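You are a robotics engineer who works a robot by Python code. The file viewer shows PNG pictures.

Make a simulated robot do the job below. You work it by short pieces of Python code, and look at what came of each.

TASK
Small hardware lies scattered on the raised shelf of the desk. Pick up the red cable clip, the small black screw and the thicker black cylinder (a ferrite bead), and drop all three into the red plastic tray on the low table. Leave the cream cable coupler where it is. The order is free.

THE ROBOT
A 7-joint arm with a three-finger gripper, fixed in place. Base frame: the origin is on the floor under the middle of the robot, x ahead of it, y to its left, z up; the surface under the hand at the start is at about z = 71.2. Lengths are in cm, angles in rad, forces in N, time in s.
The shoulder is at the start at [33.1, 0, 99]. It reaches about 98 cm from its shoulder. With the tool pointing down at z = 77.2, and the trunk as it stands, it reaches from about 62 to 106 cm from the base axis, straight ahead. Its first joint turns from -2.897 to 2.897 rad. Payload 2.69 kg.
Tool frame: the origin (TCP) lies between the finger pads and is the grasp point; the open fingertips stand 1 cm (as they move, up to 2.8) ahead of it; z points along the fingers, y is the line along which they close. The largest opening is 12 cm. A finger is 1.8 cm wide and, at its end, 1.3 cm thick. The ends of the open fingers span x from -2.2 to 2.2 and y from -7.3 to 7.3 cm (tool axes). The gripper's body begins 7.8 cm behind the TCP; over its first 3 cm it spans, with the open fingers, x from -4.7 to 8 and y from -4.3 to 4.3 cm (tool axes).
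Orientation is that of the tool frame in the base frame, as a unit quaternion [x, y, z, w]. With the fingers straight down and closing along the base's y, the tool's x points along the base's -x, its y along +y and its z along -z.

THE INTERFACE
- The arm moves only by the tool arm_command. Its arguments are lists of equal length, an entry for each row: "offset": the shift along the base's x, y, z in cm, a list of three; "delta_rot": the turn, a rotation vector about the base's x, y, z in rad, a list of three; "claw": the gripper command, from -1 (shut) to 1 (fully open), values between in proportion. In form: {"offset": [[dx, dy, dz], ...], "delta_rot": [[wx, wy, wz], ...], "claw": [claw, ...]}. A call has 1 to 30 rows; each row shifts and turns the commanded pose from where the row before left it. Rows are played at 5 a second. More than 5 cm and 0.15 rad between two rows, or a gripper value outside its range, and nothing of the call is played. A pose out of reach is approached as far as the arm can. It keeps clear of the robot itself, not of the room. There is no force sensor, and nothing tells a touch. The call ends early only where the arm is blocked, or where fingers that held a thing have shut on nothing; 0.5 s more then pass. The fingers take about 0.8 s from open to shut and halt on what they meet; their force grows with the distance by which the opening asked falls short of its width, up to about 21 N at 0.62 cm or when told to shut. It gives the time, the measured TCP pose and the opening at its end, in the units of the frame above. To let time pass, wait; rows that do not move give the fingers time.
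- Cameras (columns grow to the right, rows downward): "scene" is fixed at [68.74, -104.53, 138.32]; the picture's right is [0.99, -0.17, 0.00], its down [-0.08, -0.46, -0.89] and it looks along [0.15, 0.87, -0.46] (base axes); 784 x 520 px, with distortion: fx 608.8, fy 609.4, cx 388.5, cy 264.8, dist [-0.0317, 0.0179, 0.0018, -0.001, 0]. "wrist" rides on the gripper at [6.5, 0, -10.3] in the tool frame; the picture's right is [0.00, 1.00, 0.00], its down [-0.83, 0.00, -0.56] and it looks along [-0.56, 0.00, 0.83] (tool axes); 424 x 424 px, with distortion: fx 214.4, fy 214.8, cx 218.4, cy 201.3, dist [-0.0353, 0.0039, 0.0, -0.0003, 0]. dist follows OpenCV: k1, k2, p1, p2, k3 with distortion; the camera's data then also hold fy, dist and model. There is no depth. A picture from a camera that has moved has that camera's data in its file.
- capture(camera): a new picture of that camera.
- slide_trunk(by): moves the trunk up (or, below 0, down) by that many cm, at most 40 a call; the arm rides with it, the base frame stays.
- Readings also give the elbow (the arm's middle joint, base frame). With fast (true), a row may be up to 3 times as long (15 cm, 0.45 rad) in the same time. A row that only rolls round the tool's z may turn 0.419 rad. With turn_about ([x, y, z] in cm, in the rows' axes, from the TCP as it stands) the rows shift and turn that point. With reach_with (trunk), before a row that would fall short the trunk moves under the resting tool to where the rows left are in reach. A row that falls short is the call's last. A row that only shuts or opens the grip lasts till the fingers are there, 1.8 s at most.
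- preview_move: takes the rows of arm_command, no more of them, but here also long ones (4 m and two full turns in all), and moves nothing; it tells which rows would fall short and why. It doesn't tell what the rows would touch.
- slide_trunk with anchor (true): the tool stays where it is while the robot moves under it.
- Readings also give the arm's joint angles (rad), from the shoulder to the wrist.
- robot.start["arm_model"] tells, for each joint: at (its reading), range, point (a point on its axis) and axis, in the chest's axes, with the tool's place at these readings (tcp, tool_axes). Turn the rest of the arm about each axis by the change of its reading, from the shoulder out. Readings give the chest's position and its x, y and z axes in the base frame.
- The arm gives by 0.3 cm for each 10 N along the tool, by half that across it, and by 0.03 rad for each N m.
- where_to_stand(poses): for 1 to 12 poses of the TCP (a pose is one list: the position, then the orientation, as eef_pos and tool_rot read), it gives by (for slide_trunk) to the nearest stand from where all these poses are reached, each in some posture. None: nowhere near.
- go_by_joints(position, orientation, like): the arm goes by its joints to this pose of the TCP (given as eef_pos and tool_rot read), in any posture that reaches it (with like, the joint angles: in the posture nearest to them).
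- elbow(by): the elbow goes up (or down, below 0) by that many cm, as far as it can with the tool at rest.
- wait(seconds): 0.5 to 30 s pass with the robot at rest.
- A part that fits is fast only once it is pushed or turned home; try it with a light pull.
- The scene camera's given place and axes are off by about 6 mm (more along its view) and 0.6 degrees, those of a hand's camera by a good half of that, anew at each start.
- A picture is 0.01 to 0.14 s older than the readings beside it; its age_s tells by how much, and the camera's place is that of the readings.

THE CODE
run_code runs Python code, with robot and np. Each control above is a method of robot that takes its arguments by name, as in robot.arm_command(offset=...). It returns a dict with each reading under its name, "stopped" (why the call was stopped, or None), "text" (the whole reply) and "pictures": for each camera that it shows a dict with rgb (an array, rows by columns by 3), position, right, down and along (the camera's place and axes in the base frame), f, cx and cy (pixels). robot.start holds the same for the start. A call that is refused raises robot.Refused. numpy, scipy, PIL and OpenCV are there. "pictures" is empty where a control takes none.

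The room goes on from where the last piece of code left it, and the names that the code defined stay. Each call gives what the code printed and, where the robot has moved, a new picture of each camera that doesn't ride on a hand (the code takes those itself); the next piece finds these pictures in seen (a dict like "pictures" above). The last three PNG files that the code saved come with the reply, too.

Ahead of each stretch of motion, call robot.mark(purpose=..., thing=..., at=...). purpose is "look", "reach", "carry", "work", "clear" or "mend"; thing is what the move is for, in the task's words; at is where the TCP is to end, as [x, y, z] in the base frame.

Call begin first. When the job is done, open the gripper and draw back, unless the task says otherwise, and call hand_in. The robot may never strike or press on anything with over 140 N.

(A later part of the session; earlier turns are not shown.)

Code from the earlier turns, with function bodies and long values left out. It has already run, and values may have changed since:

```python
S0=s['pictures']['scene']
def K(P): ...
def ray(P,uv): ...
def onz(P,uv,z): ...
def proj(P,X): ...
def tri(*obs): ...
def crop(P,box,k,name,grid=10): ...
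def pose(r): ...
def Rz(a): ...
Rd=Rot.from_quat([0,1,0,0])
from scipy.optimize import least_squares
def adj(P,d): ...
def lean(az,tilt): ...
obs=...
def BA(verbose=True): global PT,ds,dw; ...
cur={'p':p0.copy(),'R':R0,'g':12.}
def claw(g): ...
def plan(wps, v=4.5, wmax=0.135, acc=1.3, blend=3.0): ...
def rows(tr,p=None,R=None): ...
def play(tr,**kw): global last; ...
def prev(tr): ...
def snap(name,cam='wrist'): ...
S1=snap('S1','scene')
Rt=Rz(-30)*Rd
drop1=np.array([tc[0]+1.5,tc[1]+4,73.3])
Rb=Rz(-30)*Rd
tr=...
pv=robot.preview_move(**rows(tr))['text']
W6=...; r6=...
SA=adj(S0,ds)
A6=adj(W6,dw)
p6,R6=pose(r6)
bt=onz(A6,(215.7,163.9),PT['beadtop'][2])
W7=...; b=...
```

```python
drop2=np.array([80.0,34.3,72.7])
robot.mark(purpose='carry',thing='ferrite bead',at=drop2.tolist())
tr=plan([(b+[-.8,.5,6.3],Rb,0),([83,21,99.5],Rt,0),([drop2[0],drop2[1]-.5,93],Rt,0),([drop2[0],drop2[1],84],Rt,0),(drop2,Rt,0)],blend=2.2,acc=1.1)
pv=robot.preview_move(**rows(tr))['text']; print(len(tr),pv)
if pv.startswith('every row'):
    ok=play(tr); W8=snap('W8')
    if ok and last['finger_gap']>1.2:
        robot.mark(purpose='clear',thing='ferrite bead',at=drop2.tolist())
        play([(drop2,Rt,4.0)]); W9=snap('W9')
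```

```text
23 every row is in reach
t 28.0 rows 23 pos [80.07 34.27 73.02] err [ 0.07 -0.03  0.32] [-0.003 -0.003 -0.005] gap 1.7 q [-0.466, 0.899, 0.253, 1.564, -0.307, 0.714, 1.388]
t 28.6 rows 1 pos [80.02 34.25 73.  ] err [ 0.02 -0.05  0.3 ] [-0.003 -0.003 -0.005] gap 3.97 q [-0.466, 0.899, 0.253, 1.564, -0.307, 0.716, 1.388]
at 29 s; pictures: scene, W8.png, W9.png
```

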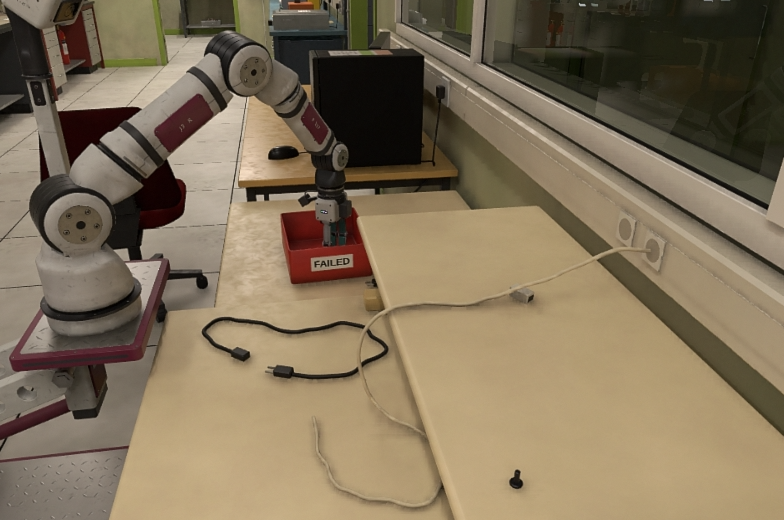

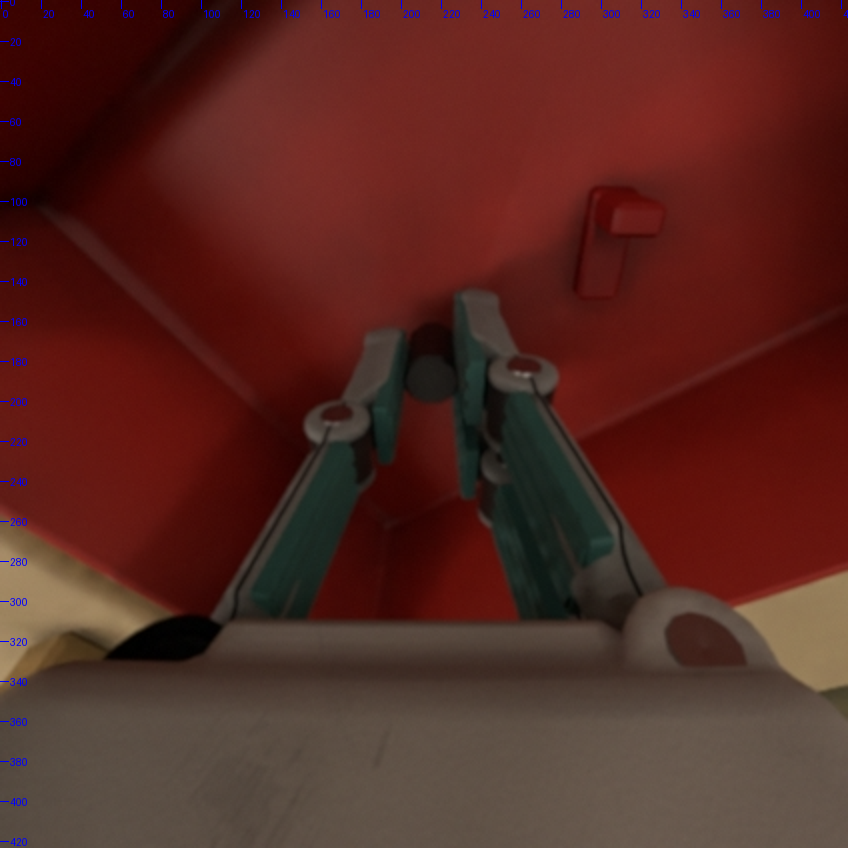

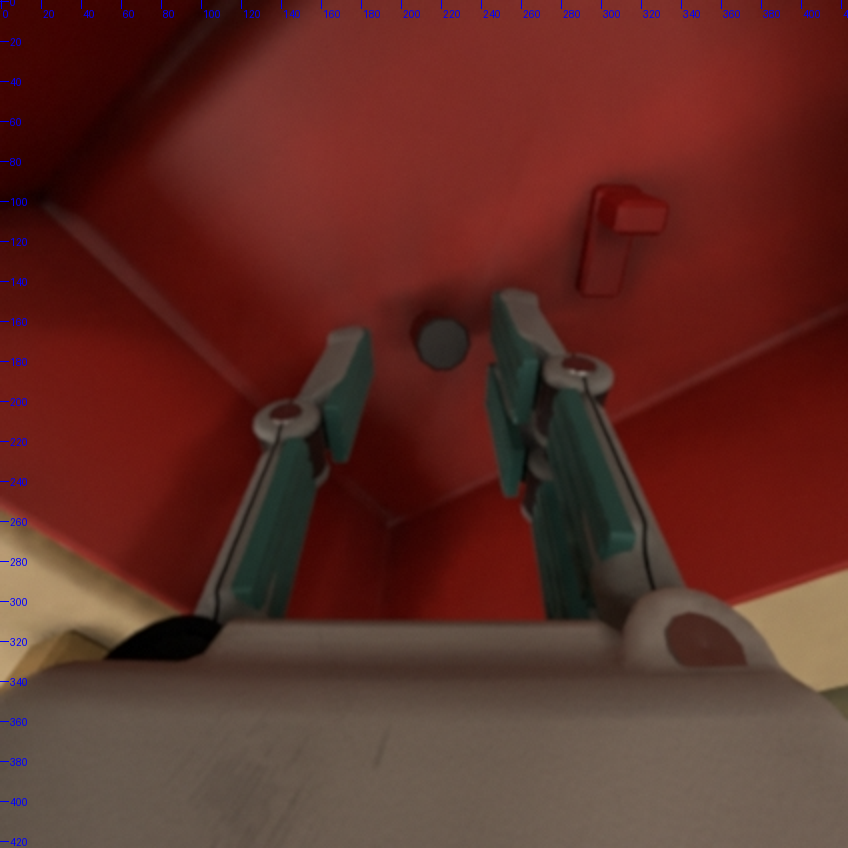

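```python
S9=snap('S9','scene'); W10=snap('W10')
sb=onz(SA,(515.5,483.4),90.87); print(sb)
for h in (0,.3,1.4,1.6,1.8,2): print(h,proj(SA,sb+[0,0,h]).round(1))
print('cm/px',(sb-SA['position'])@SA['along']/608.8)
print(last['text'])
az=np.degrees(np.arctan2(sb[1],sb[0]-33.05)); print(az)
for th in (22,24,26,27,28,29,30,32):
    R=lean(az,th)*Rz(az)*Rd
    q=sb+[0,0,.8]-R.apply([.85,0,2.75])
    t=[(np.array([80,34,100.]),Rt,3),(np.array([82,-30,104.]),R,3),(q-R.apply([0,0,4]),R,3),(q,R,3)]
    wr=q-R.apply([0,0,23.54])
    print(th,q.round(2),np.linalg.norm(wr-[33.02,-.04,98.93]).round(2),robot.preview_move(**rows(t))['text'])
```

```text
[ 89.85738582 -61.82220875  90.87      ]
0 [[515.5 483.4]]
0.3 [[515.8 481.2]]
1.4 [[517.  473.2]]
1.6 [[517.2 471.7]]
1.8 [[517.4 470.2]]
2 [[517.7 468.7]]
cm/px 0.10013766025460545
time: 28.6
eef_pos: [80.02, 34.25, 73.0]
tool_rot: [0.261, 0.965, -0.001, 0.002]
finger_gap: 3.97
joint angles: [-0.466, 0.899, 0.253, 1.564, -0.307, 0.716, 1.388]
elbow: [61.86, 15.75, 120.49]
joints allow a turn about the tool's z of: [2.618, -4.887]
trunk travel left (down, up): [-28.6, 30.0]
chest position: [33.25, 0.03, 98.76]
chest axes: [[1.0, 0.0, -0.0013], [0.0, 1.0, -0.0009], [0.0013, 0.0009, 1.0]]
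-47.42062042862998
22 [ 89.69 -61.64  94.54] 76.89 would fall short: row 3, 4 (row 3: the arm is stretched; short by 2.7 cm and 0.0 rad; no clear posture reaches the last pose from here; it does with the tool turned by [-0.384, -0.349, 0.0] rad about the base axes; with reach_with the robot looks for a place from which the rows are in reach)
24 [ 89.63 -61.57  94.53] 75.98 would fall short: row 3, 4 (row 3: the arm is stretched; short by 1.3 cm and 0.0 rad; no clear posture reaches the last pose from here; it does with the tool turned by [-0.052, -0.506, 0.157] rad about the base axes; with reach_with the robot looks for a place from which the rows are in reach)
26 [ 89.56 -61.5   94.51] 75.08 would fall short: row 4 (row 4: the arm is stretched; short by 3.1 cm and 0.0 rad; no clear posture reaches the last pose from here; it does with the tool turned by [-0.052, -0.489, 0.157] rad about the base axes; with reach_with the robot looks for a place from which the rows are in reach)
27 [ 89.53 -61.46  94.51] 74.63 would fall short: row 4 (row 4: the arm is stretched; short by 0.9 cm and 0.0 rad; no clear posture reaches the last pose from here; it does with the tool turned by [-0.192, -0.175, 0.0] rad about the base axes; with reach_with the robot looks for a place from which the rows are in reach)
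28 [ 89.49 -61.42  94.5 ] 74.18 every row is in reach
29 [ 89.46 -61.39  94.49] 73.74 every row is in reach
30 [ 89.43 -61.35  94.48] 73.29 every row is in reach
32 [ 89.36 -61.28  94.45] 72.41 every row is in reach
at 29 s; pictures: scene, W10.png
```

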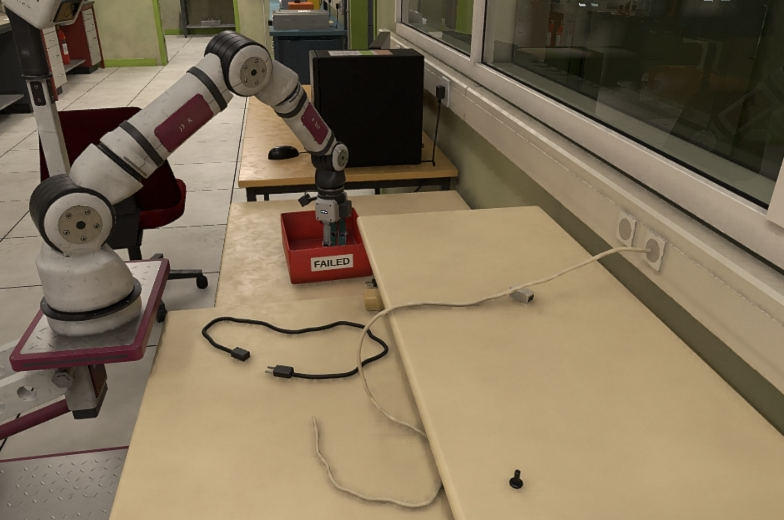

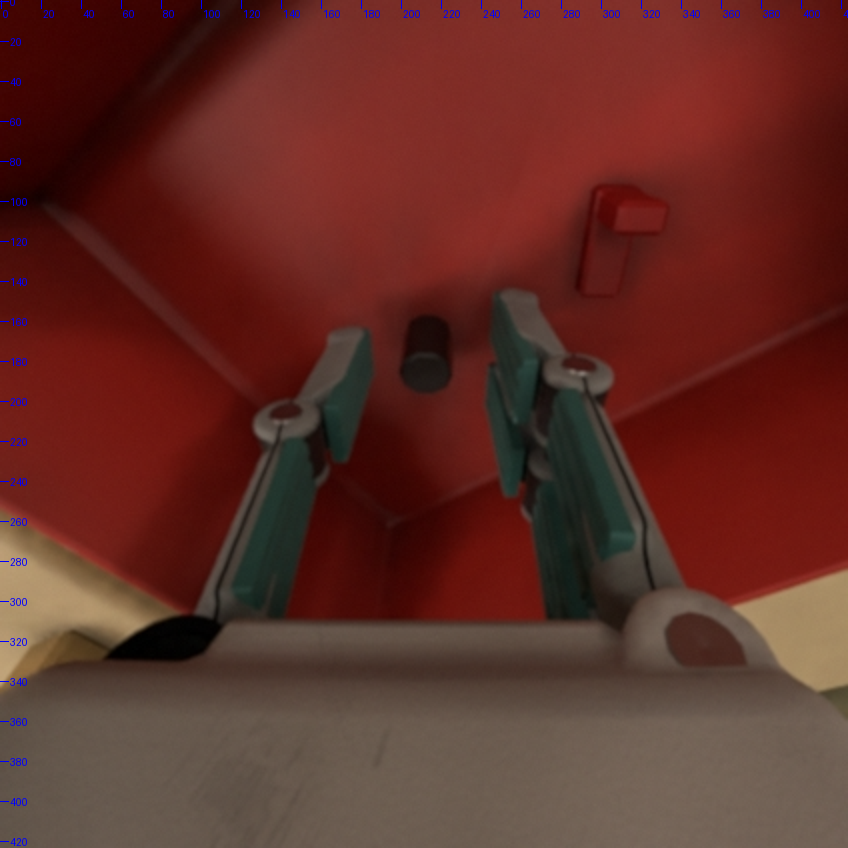

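```python
for th in np.arange(33,41,.5):
    R=lean(az,th)*Rz(az)*Rd
    q=sb+[0,0,.8]-R.apply([.85,0,2.75]); wr=q-R.apply([0,0,23.54])
    print(th,np.linalg.norm(wr-[33.02,-.04,98.93]).round(2),robot.where_to_stand(poses=[[*q,*R.as_quat()]])['text'])
crop(W7,(175,135,260,220),12,'b.png',5)
crop(S1,(418,195,482,243),16,'c.png',5)
```

```text
33.0 71.98 by: None
33.5 71.76 by: None
34.0 71.55 by: None
34.5 71.33 by: None
35.0 71.12 by: None
35.5 70.9 by: None
36.0 70.69 by: 0.0
36.5 70.48 by: 0.0
37.0 70.27 by: 0.0
37.5 70.06 by: 0.0
38.0 69.85 by: 0.0
38.5 69.64 by: 0.0
39.0 69.43 by: 0.0
39.5 69.23 by: 0.0
40.0 69.02 by: 0.0
40.5 68.82 by: 0.0
at 29 s; pictures: scene, b.png, c.png
```

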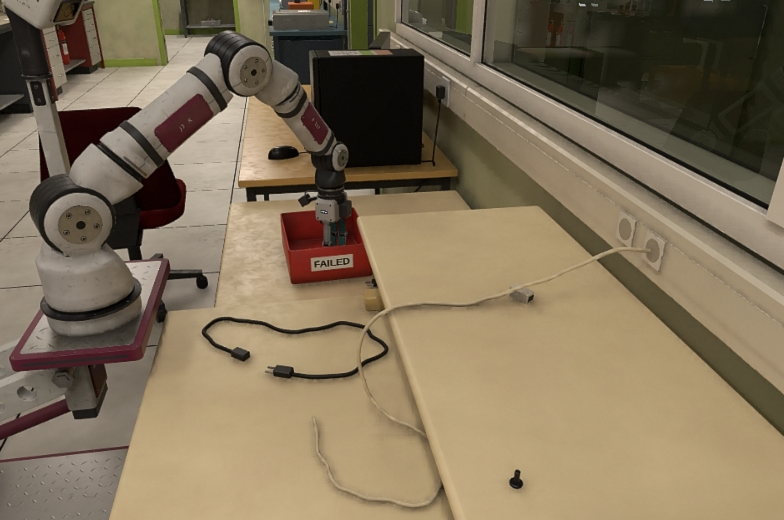

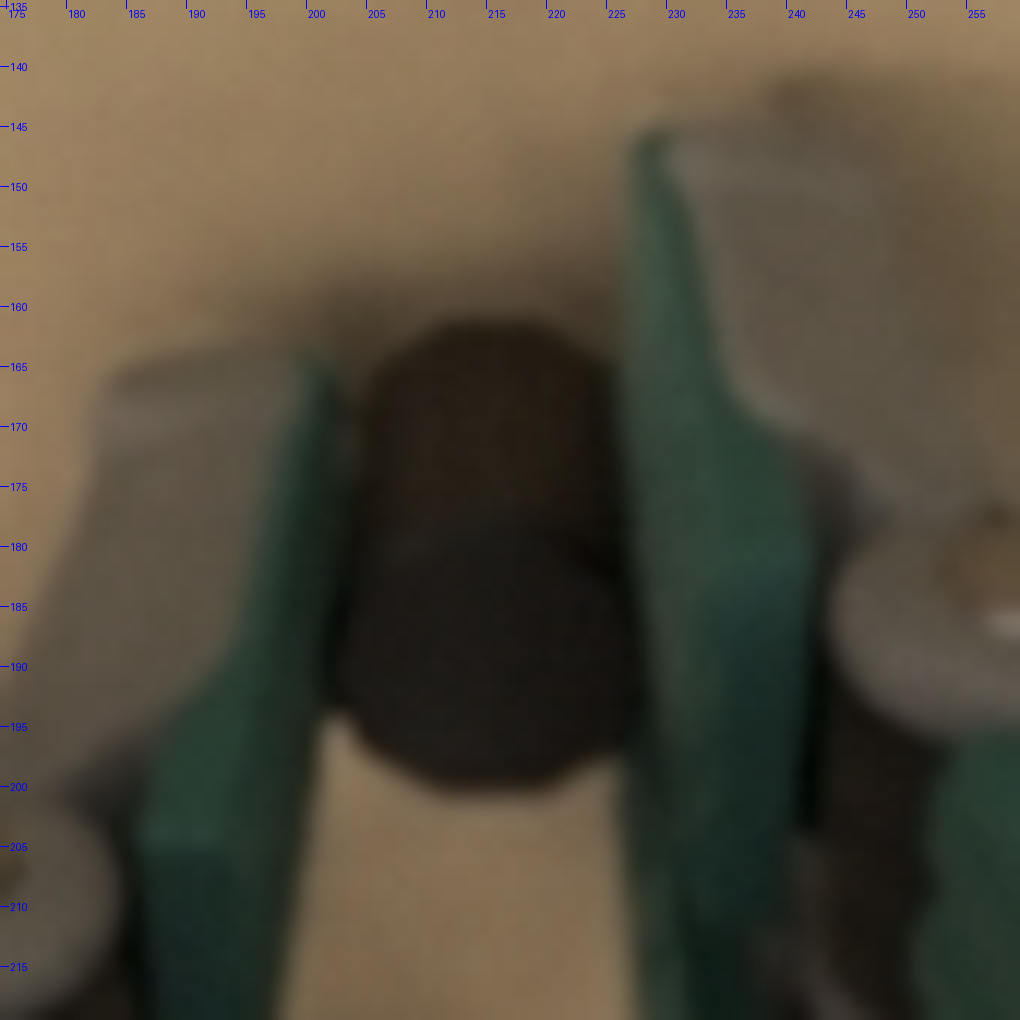

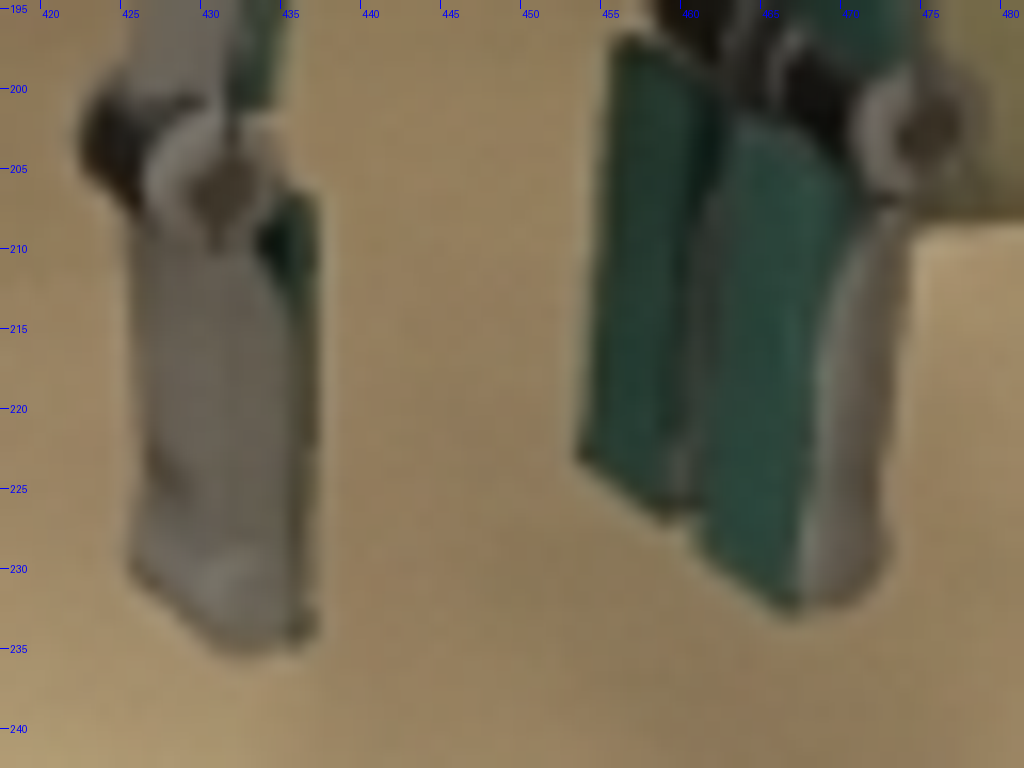

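```python
Rs=lean(az,30)*Rz(az)*Rd
gs=sb+[0,0,.85]-Rs.apply([.85,0,2.75])
pre=gs-Rs.apply([0,0,3.0])
robot.mark(purpose='reach',thing='small black screw',at=gs.round(2).tolist())
tr=plan([([80,34.3,85],Rt,4.0),([80.3,31,96],Rt,4),([81.5,17,102],Rt,3.5),(gs-Rs.apply([0,0,9])+[0,7,0],Rs,3),(pre,Rs,3)],v=4.8,blend=2.2)
pv=robot.preview_move(**rows(tr[:30]))['text']; print(len(tr),pv)
if pv.startswith('every row') and len(tr)<=30:
    play(tr); W11=snap('W11'); r11=last; crop(W11,(175,125,260,210),12,'b.png',5)
    S11=snap('S11','scene'); crop(S11,(465,410,545,500),12,'c.png',5)
```

```text
28 every row is in reach
t 35.4 rows 28 pos [ 88.19 -60.28  97.28] err [-0.22 -0.03  0.16] [-0.002  0.003 -0.002] gap 3.09 q [0.84, 0.984, 0.033, 0.684, -0.037, 0.948, 0.014]
at 35 s; pictures: scene, W11.png, b.png, c.png
```

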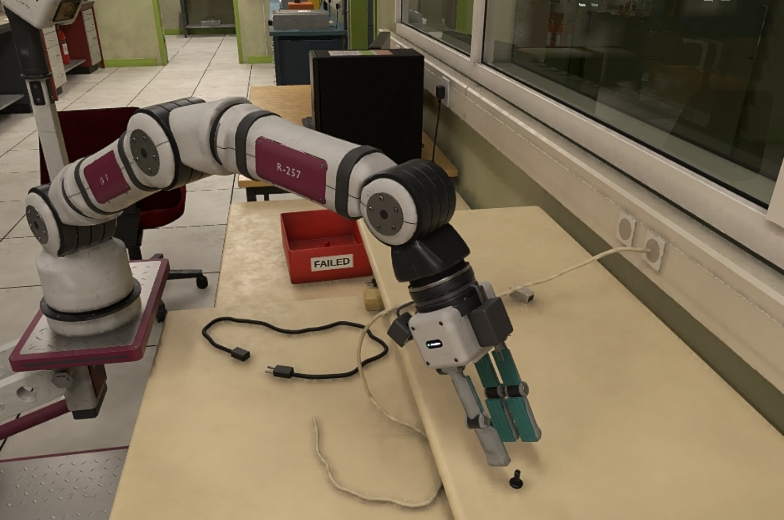

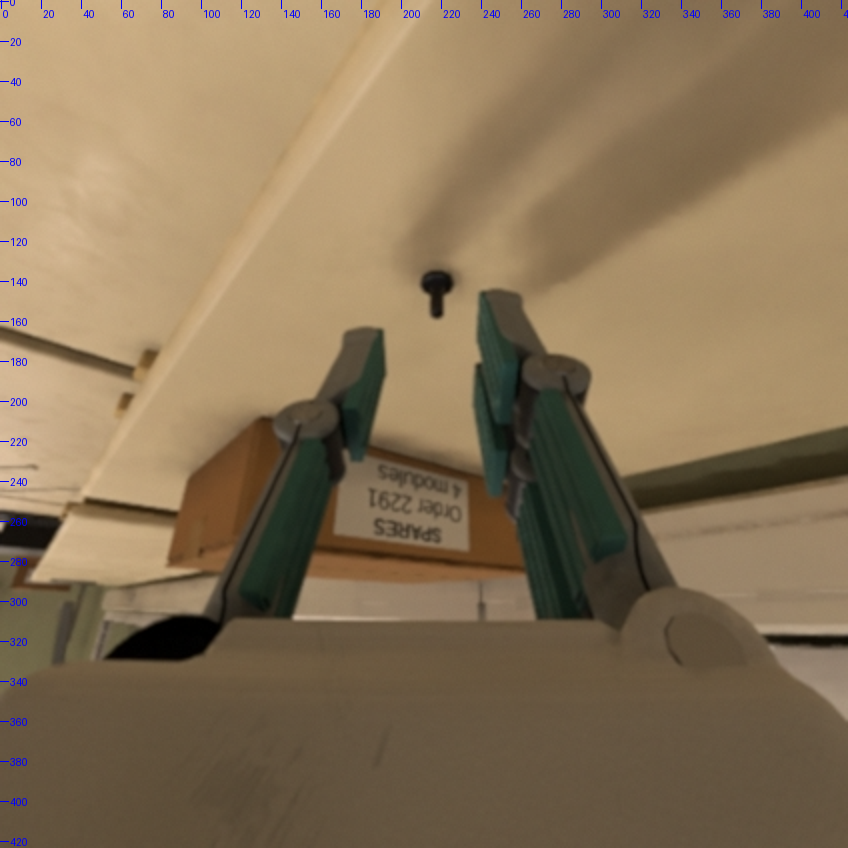

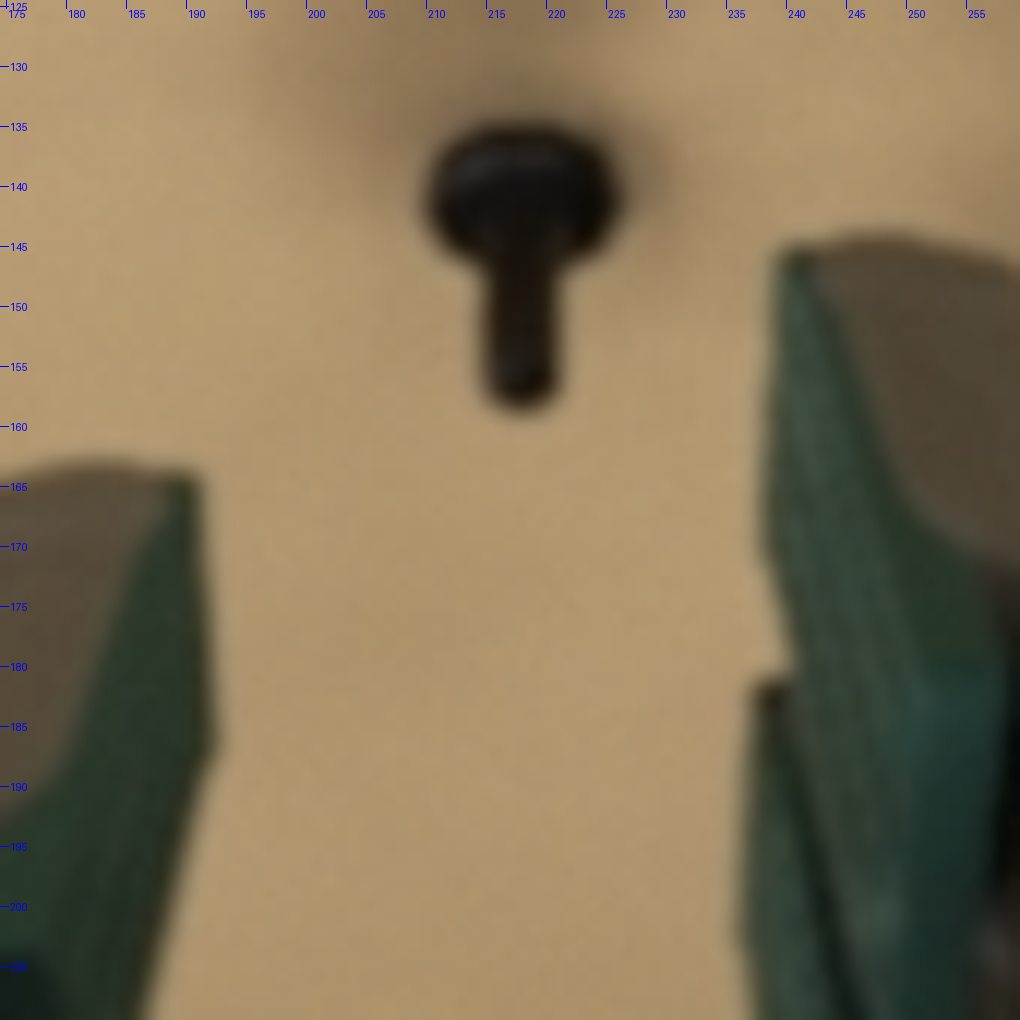

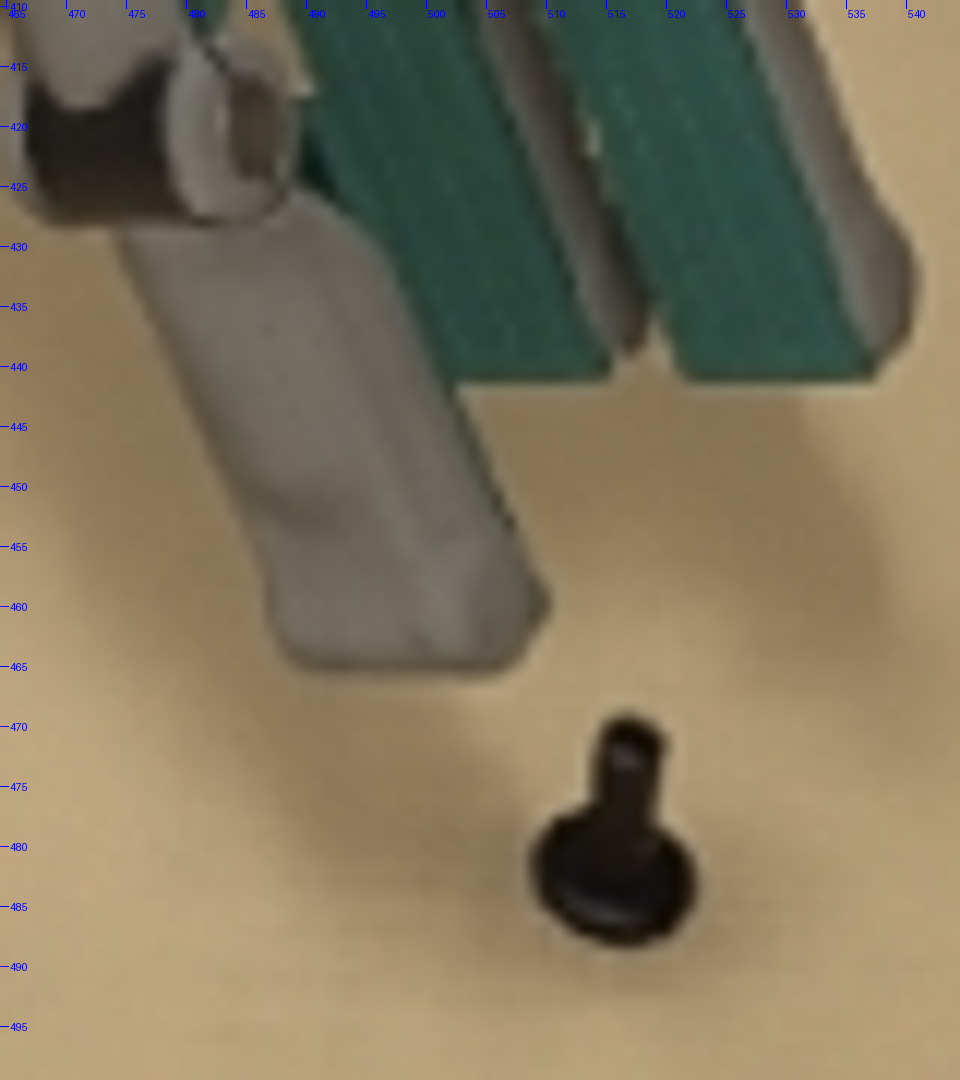

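```python
p11,R11=pose(r11); A11=adj(W11,dw); hg=3.09/2; zt=2.78
fs=[((.4,hg,zt),(515.8,441.3)),((-.4,hg,zt),(521.3,441.3)),((-2.2,hg,zt),(537.8,441.3)),((-.9,-hg,zt),(510.6,459.8))]
fw=[((2.2,hg,zt),(239.2,144.8)),((.4,hg,zt),(237.8,170.5)),((-.4,hg,zt),(237.2,181)),((-2.2,hg,zt),(236,202)),((.9,-hg,zt),(191.2,163.7)),((-.9,-hg,zt),(192.8,187))]
es=np.array([proj(SA,p11+R11.apply(t))[0]-uv for t,uv in fs]); ew=np.array([proj(A11,p11+R11.apply(t))[0]-uv for t,uv in fw])
print(es.round(1),ew.round(1))
SC={}
for n,us,uw in [('head',(515.5,482.4),(217.9,141.0)),('top',(516.9,471.3),(217.9,156.7))]:
    X,e=tri((SA,us),(A11,uw)); print(n,'raw',X,e,R11.inv().apply(X-p11).round(2))
    X,e=tri((SA,us+es.mean(0)),(A11,uw+ew.mean(0))); print(n,'loc',X,e,R11.inv().apply(X-p11).round(2)); SC[n]=X
print('head dia',16.3/214.4*((SC['head']-A11['position'])@A11['along']),'view',ray(A11,(217.9,141))[1])
print(R11.inv().apply(W11['position']-p11))
```

```text
[[-1.   0.7]
 [ 0.2  0.7]
 [-0.8  0.6]
 [ 0.6  0.3]] [[-0.1 -1.6]
 [-0.2 -1.2]
 [-0.3 -1.2]
 [-0.4 -0.7]
 [ 0.1 -1.5]
 [ 0.1 -1.2]]
head raw [ 89.85 -61.86  91.08] [0.04, 0.04] [1.12 0.18 6.51]
head loc [ 89.83 -61.84  90.98] [0.03, 0.03] [1.19 0.18 6.58]
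top raw [ 89.84 -61.86  92.62] [0.06, 0.06] [0.35 0.17 5.17]
top loc [ 89.82 -61.85  92.52] [0.05, 0.05] [0.42 0.16 5.25]
head dia 1.3046396370496651 view [ 0.50237892 -0.5523689  -0.66520976]
[ 6.37110104e+00 -3.96356340e-03 -1.03159951e+01]
at 35 s; pictures: none, as the robot has not moved
```

```python
def dark(P,box,thr=70):
    a=P['rgb'][box[1]:box[3],box[0]:box[2]].astype(float).mean(2); w=np.clip(thr+25-a,0,50)*(P['rgb'][box[1]:box[3],box[0]:box[2],0]>=P['rgb'][box[1]:box[3],box[0]:box[2],1]-3)
    yy,xx=np.mgrid[box[1]:box[3],box[0]:box[2]]; return np.round([(w*xx).sum()/w.sum(),(w*yy).sum()/w.sum()],2)
Wn=robot.capture(camera='wrist')['pictures']['wrist']
print(dark(W11,(205,130,231,162)),dark(Wn,(205,130,231,162)),Wn['position']-W11['position'])
gs=cur['p']+Rs.apply([0,.15,3.15])
robot.mark(purpose='reach',thing='small black screw',at=gs.round(2).tolist())
tr=plan([(gs,Rs,2.3)],v=1.3,acc=.6)
pv=robot.preview_move(**rows(tr))['text']; print(len(tr),pv)
if pv.startswith('every row') and np.linalg.norm(dark(W11,(205,130,231,162))-dark(Wn,(205,130,231,162)))<2:
    play(tr); W12=snap('W12'); r12=last; crop(W12,(175,125,260,210),12,'b.png',5)
    S12=snap('S12','scene'); crop(S12,(475,420,555,510),12,'c.png',5)
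```

```text
[218.21 144.  ] [218.19 144.  ] [0. 0. 0.]
5 every row is in reach
t 36.9 rows 5 pos [ 89.79 -61.32  94.64] err [ 0.2  -0.01  0.24] [-0.     0.002 -0.004] gap 2.46 q [0.834, 1.084, 0.031, 0.56, -0.035, 0.974, 0.016]
at 37 s; pictures: scene, W12.png, b.png, c.png
```

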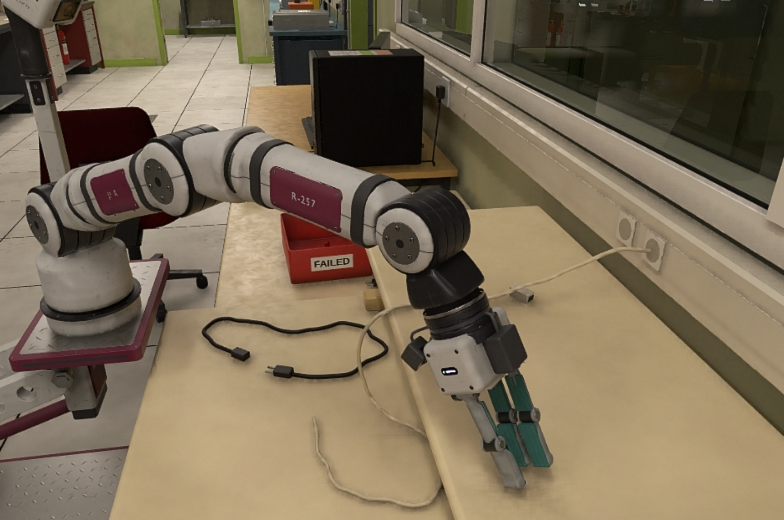

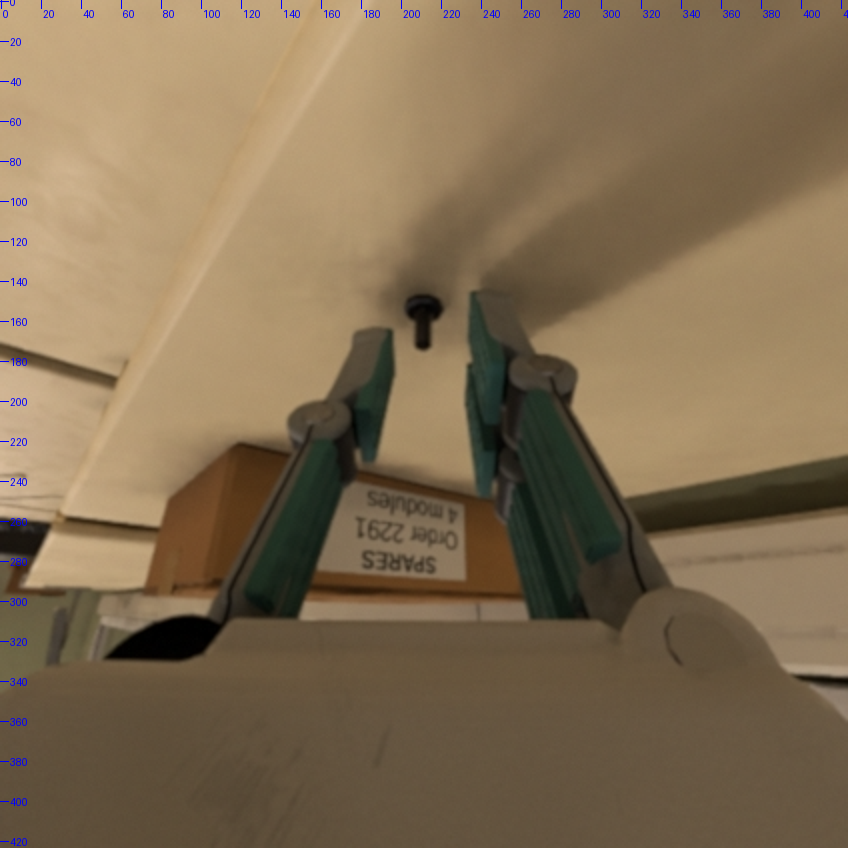

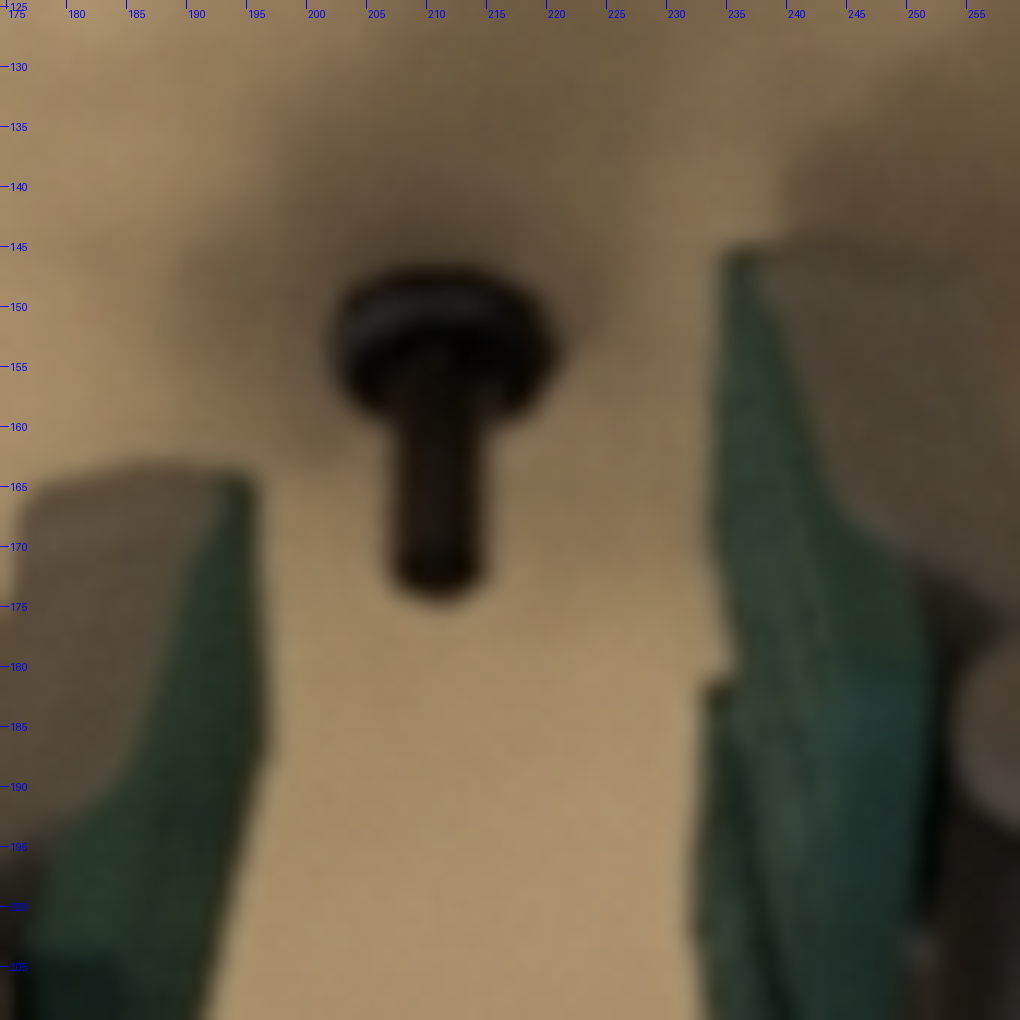

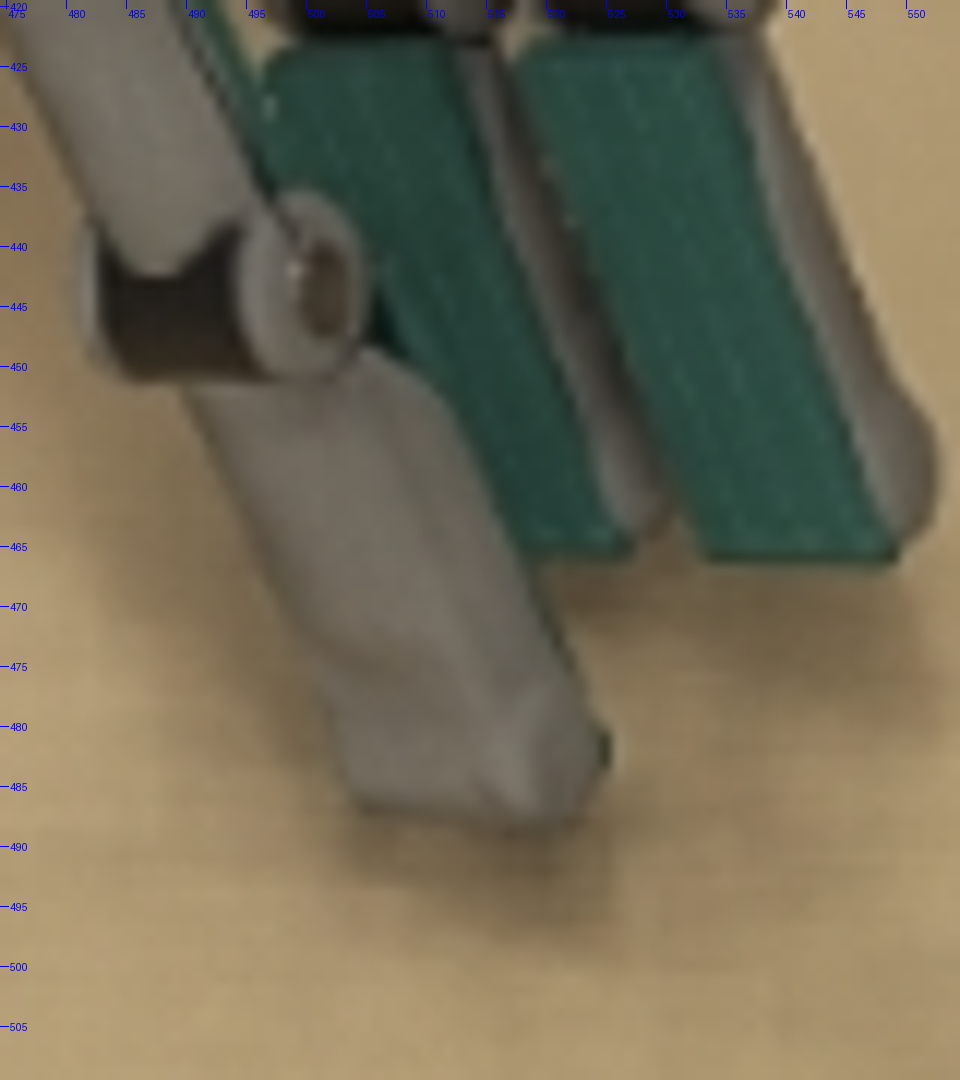

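```python
p12,R12=pose(r12); A12=adj(W12,dw); hg=2.46/2
fs2=[((.4,hg,zt),(527.6,466.2)),((-.4,hg,zt),(533,466.4)),((-2.2,hg,zt),(549.6,466.7)),((-.9,-hg,zt),(525.8,482.3))]
fw2=[((2.2,hg,zt),(234.4,144.8)),((.4,hg,zt),(233.3,170.5)),((-.4,hg,zt),(233,181)),((-2.2,hg,zt),(232,202)),((.9,-hg,zt),(195.8,163.7)),((-.9,-hg,zt),(197.2,187))]
es2=np.array([proj(SA,p12+R12.apply(t))[0]-uv for t,uv in fs2]); ew2=np.array([proj(A12,p12+R12.apply(t))[0]-uv for t,uv in fw2])
print(es2.mean(0),es.mean(0),ew2.mean(0))
def res(d):
    Q=dict(A12); Q['position']=A12['position']+d
    r=[np.array([proj(SA,p12+d+R12.apply(t))[0]-uv for t,uv in fs2]).mean(0)-es.mean(0)]
    for n,uv in (('head',(211.2,153.4)),('top',(211,172.5))): r.append(proj(Q,SC[n])[0]-uv-ew2.mean(0))
    return np.concatenate(r)
s=least_squares(res,np.zeros(3),diff_step=None); print(s.x.round(2),s.fun.round(2))
pp=p12+s.x
for n in SC: print(n,R12.inv().apply(SC[n]-pp).round(2))
print('lowest corner',(pp+R12.apply([2.2,hg,zt])).round(2))
```

```text
[2.5889143  2.56939135] [-0.25798828  0.57010611] [1.78484146 1.07880547]
[-0.24  0.18  0.12] [ 0.01  0.03  0.17  0.22 -0.18 -0.21]
head [ 1.27 -0.26  3.63]
top [ 0.5  -0.28  2.3 ]
lowest corner [ 90.11 -59.93  91.25]
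at 37 s; pictures: none, as the robot has not moved
```

```python
gs=cur['p']+Rs.apply([.08,-.25,.27])
robot.mark(purpose='reach',thing='small black screw',at=gs.round(2).tolist())
play([(gs,Rs,1.8)])
W13=snap('W13'); r13=last; crop(W13,(175,125,260,210),12,'b.png',5)
S13=snap('S13','scene'); crop(S13,(475,420,555,510),12,'c.png',5)
```

```text
t 37.5 rows 1 pos [ 89.25 -61.46  94.33] err [-0.2   0.06  0.21] [ 0.001  0.001 -0.002] gap 1.79 q [0.838, 1.087, 0.031, 0.562, -0.035, 0.969, 0.01]
at 38 s; pictures: scene, W13.png, b.png, c.png
```

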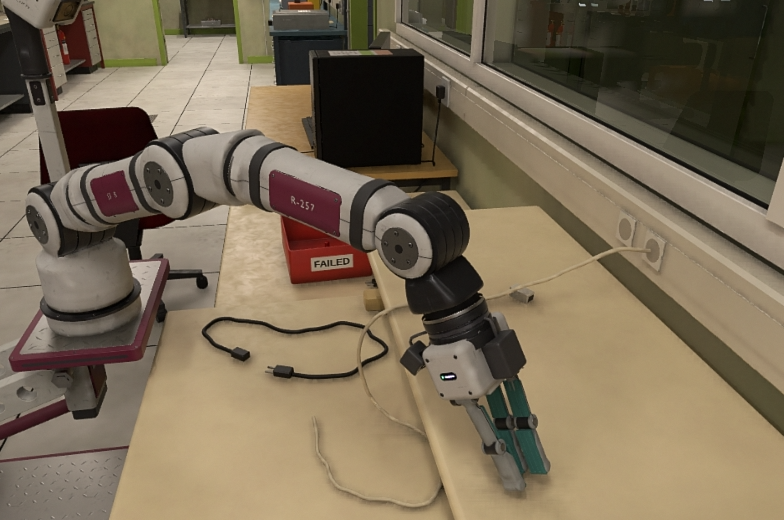

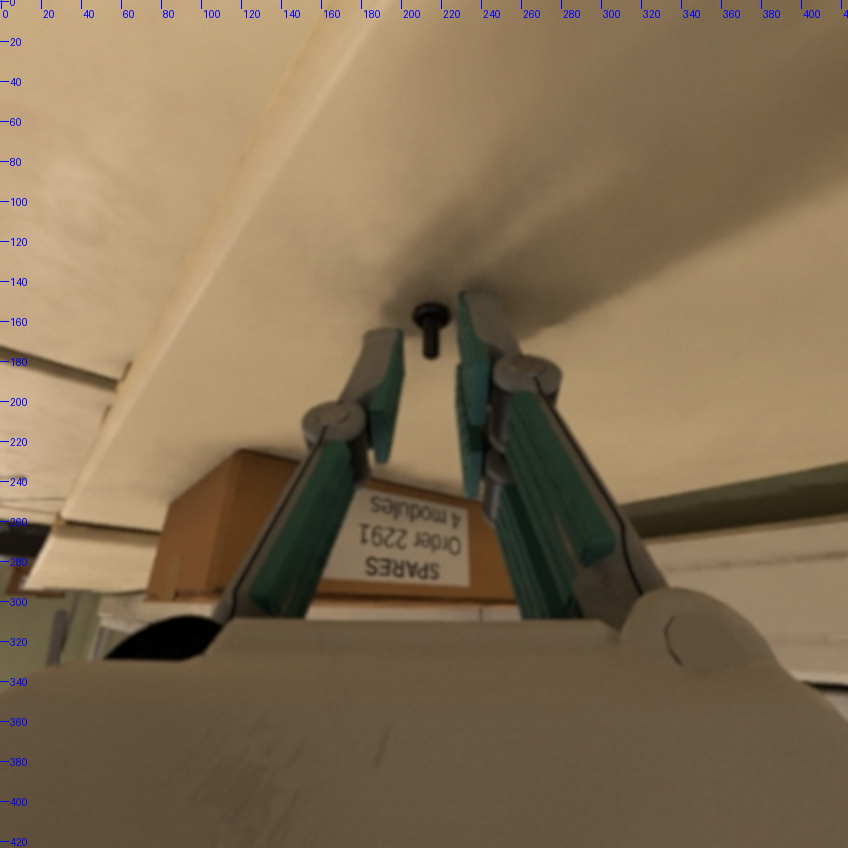

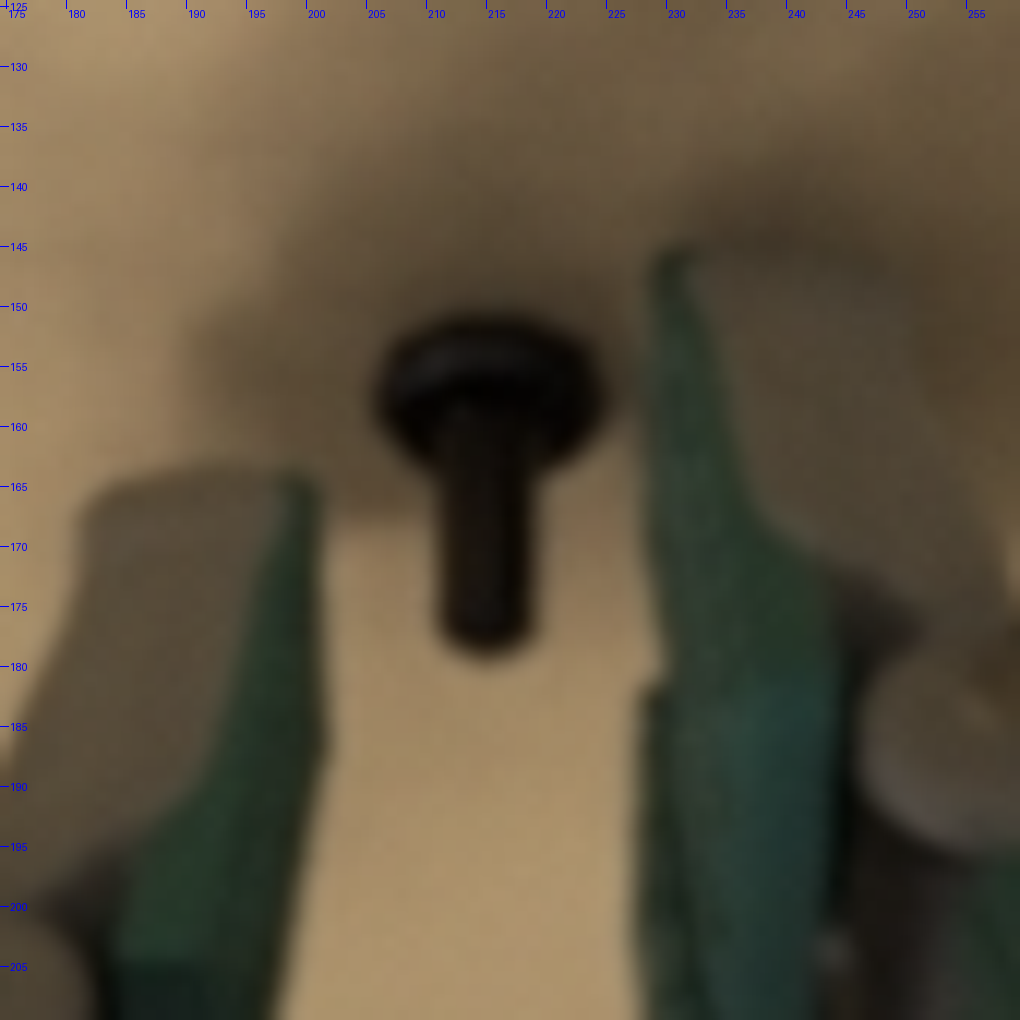

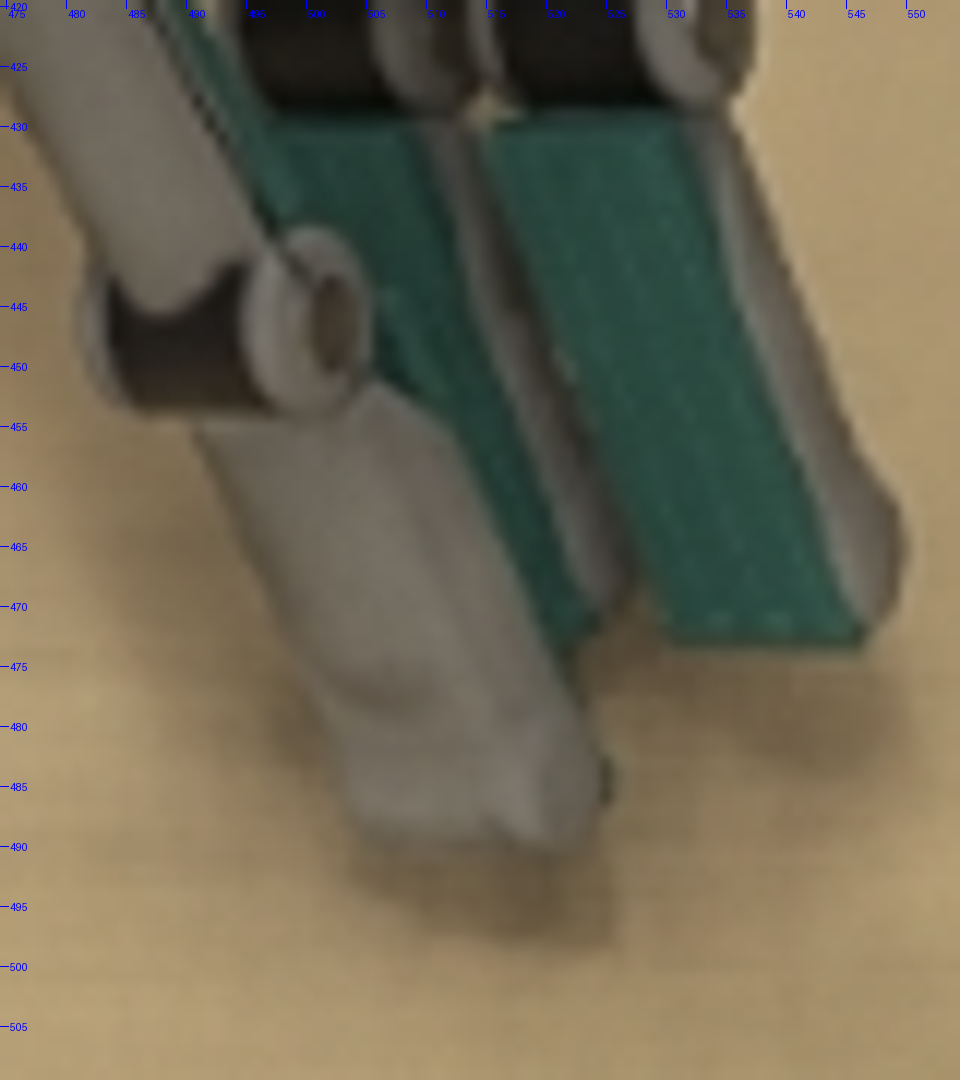

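```python
p13,R13=pose(r13); A13=adj(W13,dw); hg=1.79/2
fs3=[((-.4,hg,zt),(530.3,473.3)),((-2.2,hg,zt),(546.8,473.7)),((-.9,-hg,zt),(526,485))]
fw3=[((2.2,hg,zt),(228.7,144.9)),((.4,hg,zt),(228,170.6)),((-.4,hg,zt),(227.8,181.2)),((-2.2,hg,zt),(227.3,202.2)),((.9,-hg,zt),(201.2,163.8)),((-.9,-hg,zt),(202.2,187.2))]
ew3=np.array([proj(A13,p13+R13.apply(t))[0]-uv for t,uv in fw3])
def res(d):
    Q=dict(A13); Q['position']=A13['position']+d
    r=[np.array([proj(SA,p13+d+R13.apply(t))[0]-uv for t,uv in fs3]).mean(0)-es[1:].mean(0)]
    for n,uv in (('head',(215.1,157.4)),('top',(215,177.2))): r.append(proj(Q,SC[n])[0]-uv-ew3.mean(0))
    return np.concatenate(r)
s=least_squares(res,np.zeros(3)); print(s.x.round(2),s.fun.round(2))
pp=p13+s.x; top=R13.inv().apply(SC['top']-pp)
for n in SC: print(n,R13.inv().apply(SC[n]-pp).round(2))
print('lowest corner',(pp+R13.apply([2.2,hg,zt])).round(2))
if .32<top[0]<.55 and top[2]<2.15:
    play([(gs,Rs,0)])
    W14=snap('W14'); crop(W14,(175,125,260,210),12,'b.png',5)
    S14=snap('S14','scene'); crop(S14,(475,420,555,510),12,'c.png',5)
```

```text
[0.11 0.08 0.04] [-0.04  0.06  0.22  0.2  -0.25 -0.22]
head [1.12 0.04 3.27]
top [0.35 0.02 1.94]
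lowest corner [ 89.67 -60.39  90.87]
t 38.1 rows 1 pos [ 89.26 -61.43  94.38] err [-0.19  0.09  0.26] [ 0.002  0.003 -0.002] gap 0.62 q [0.838, 1.087, 0.031, 0.559, -0.035, 0.974, 0.012]
at 38 s; pictures: scene, W14.png, b.png, c.png
```

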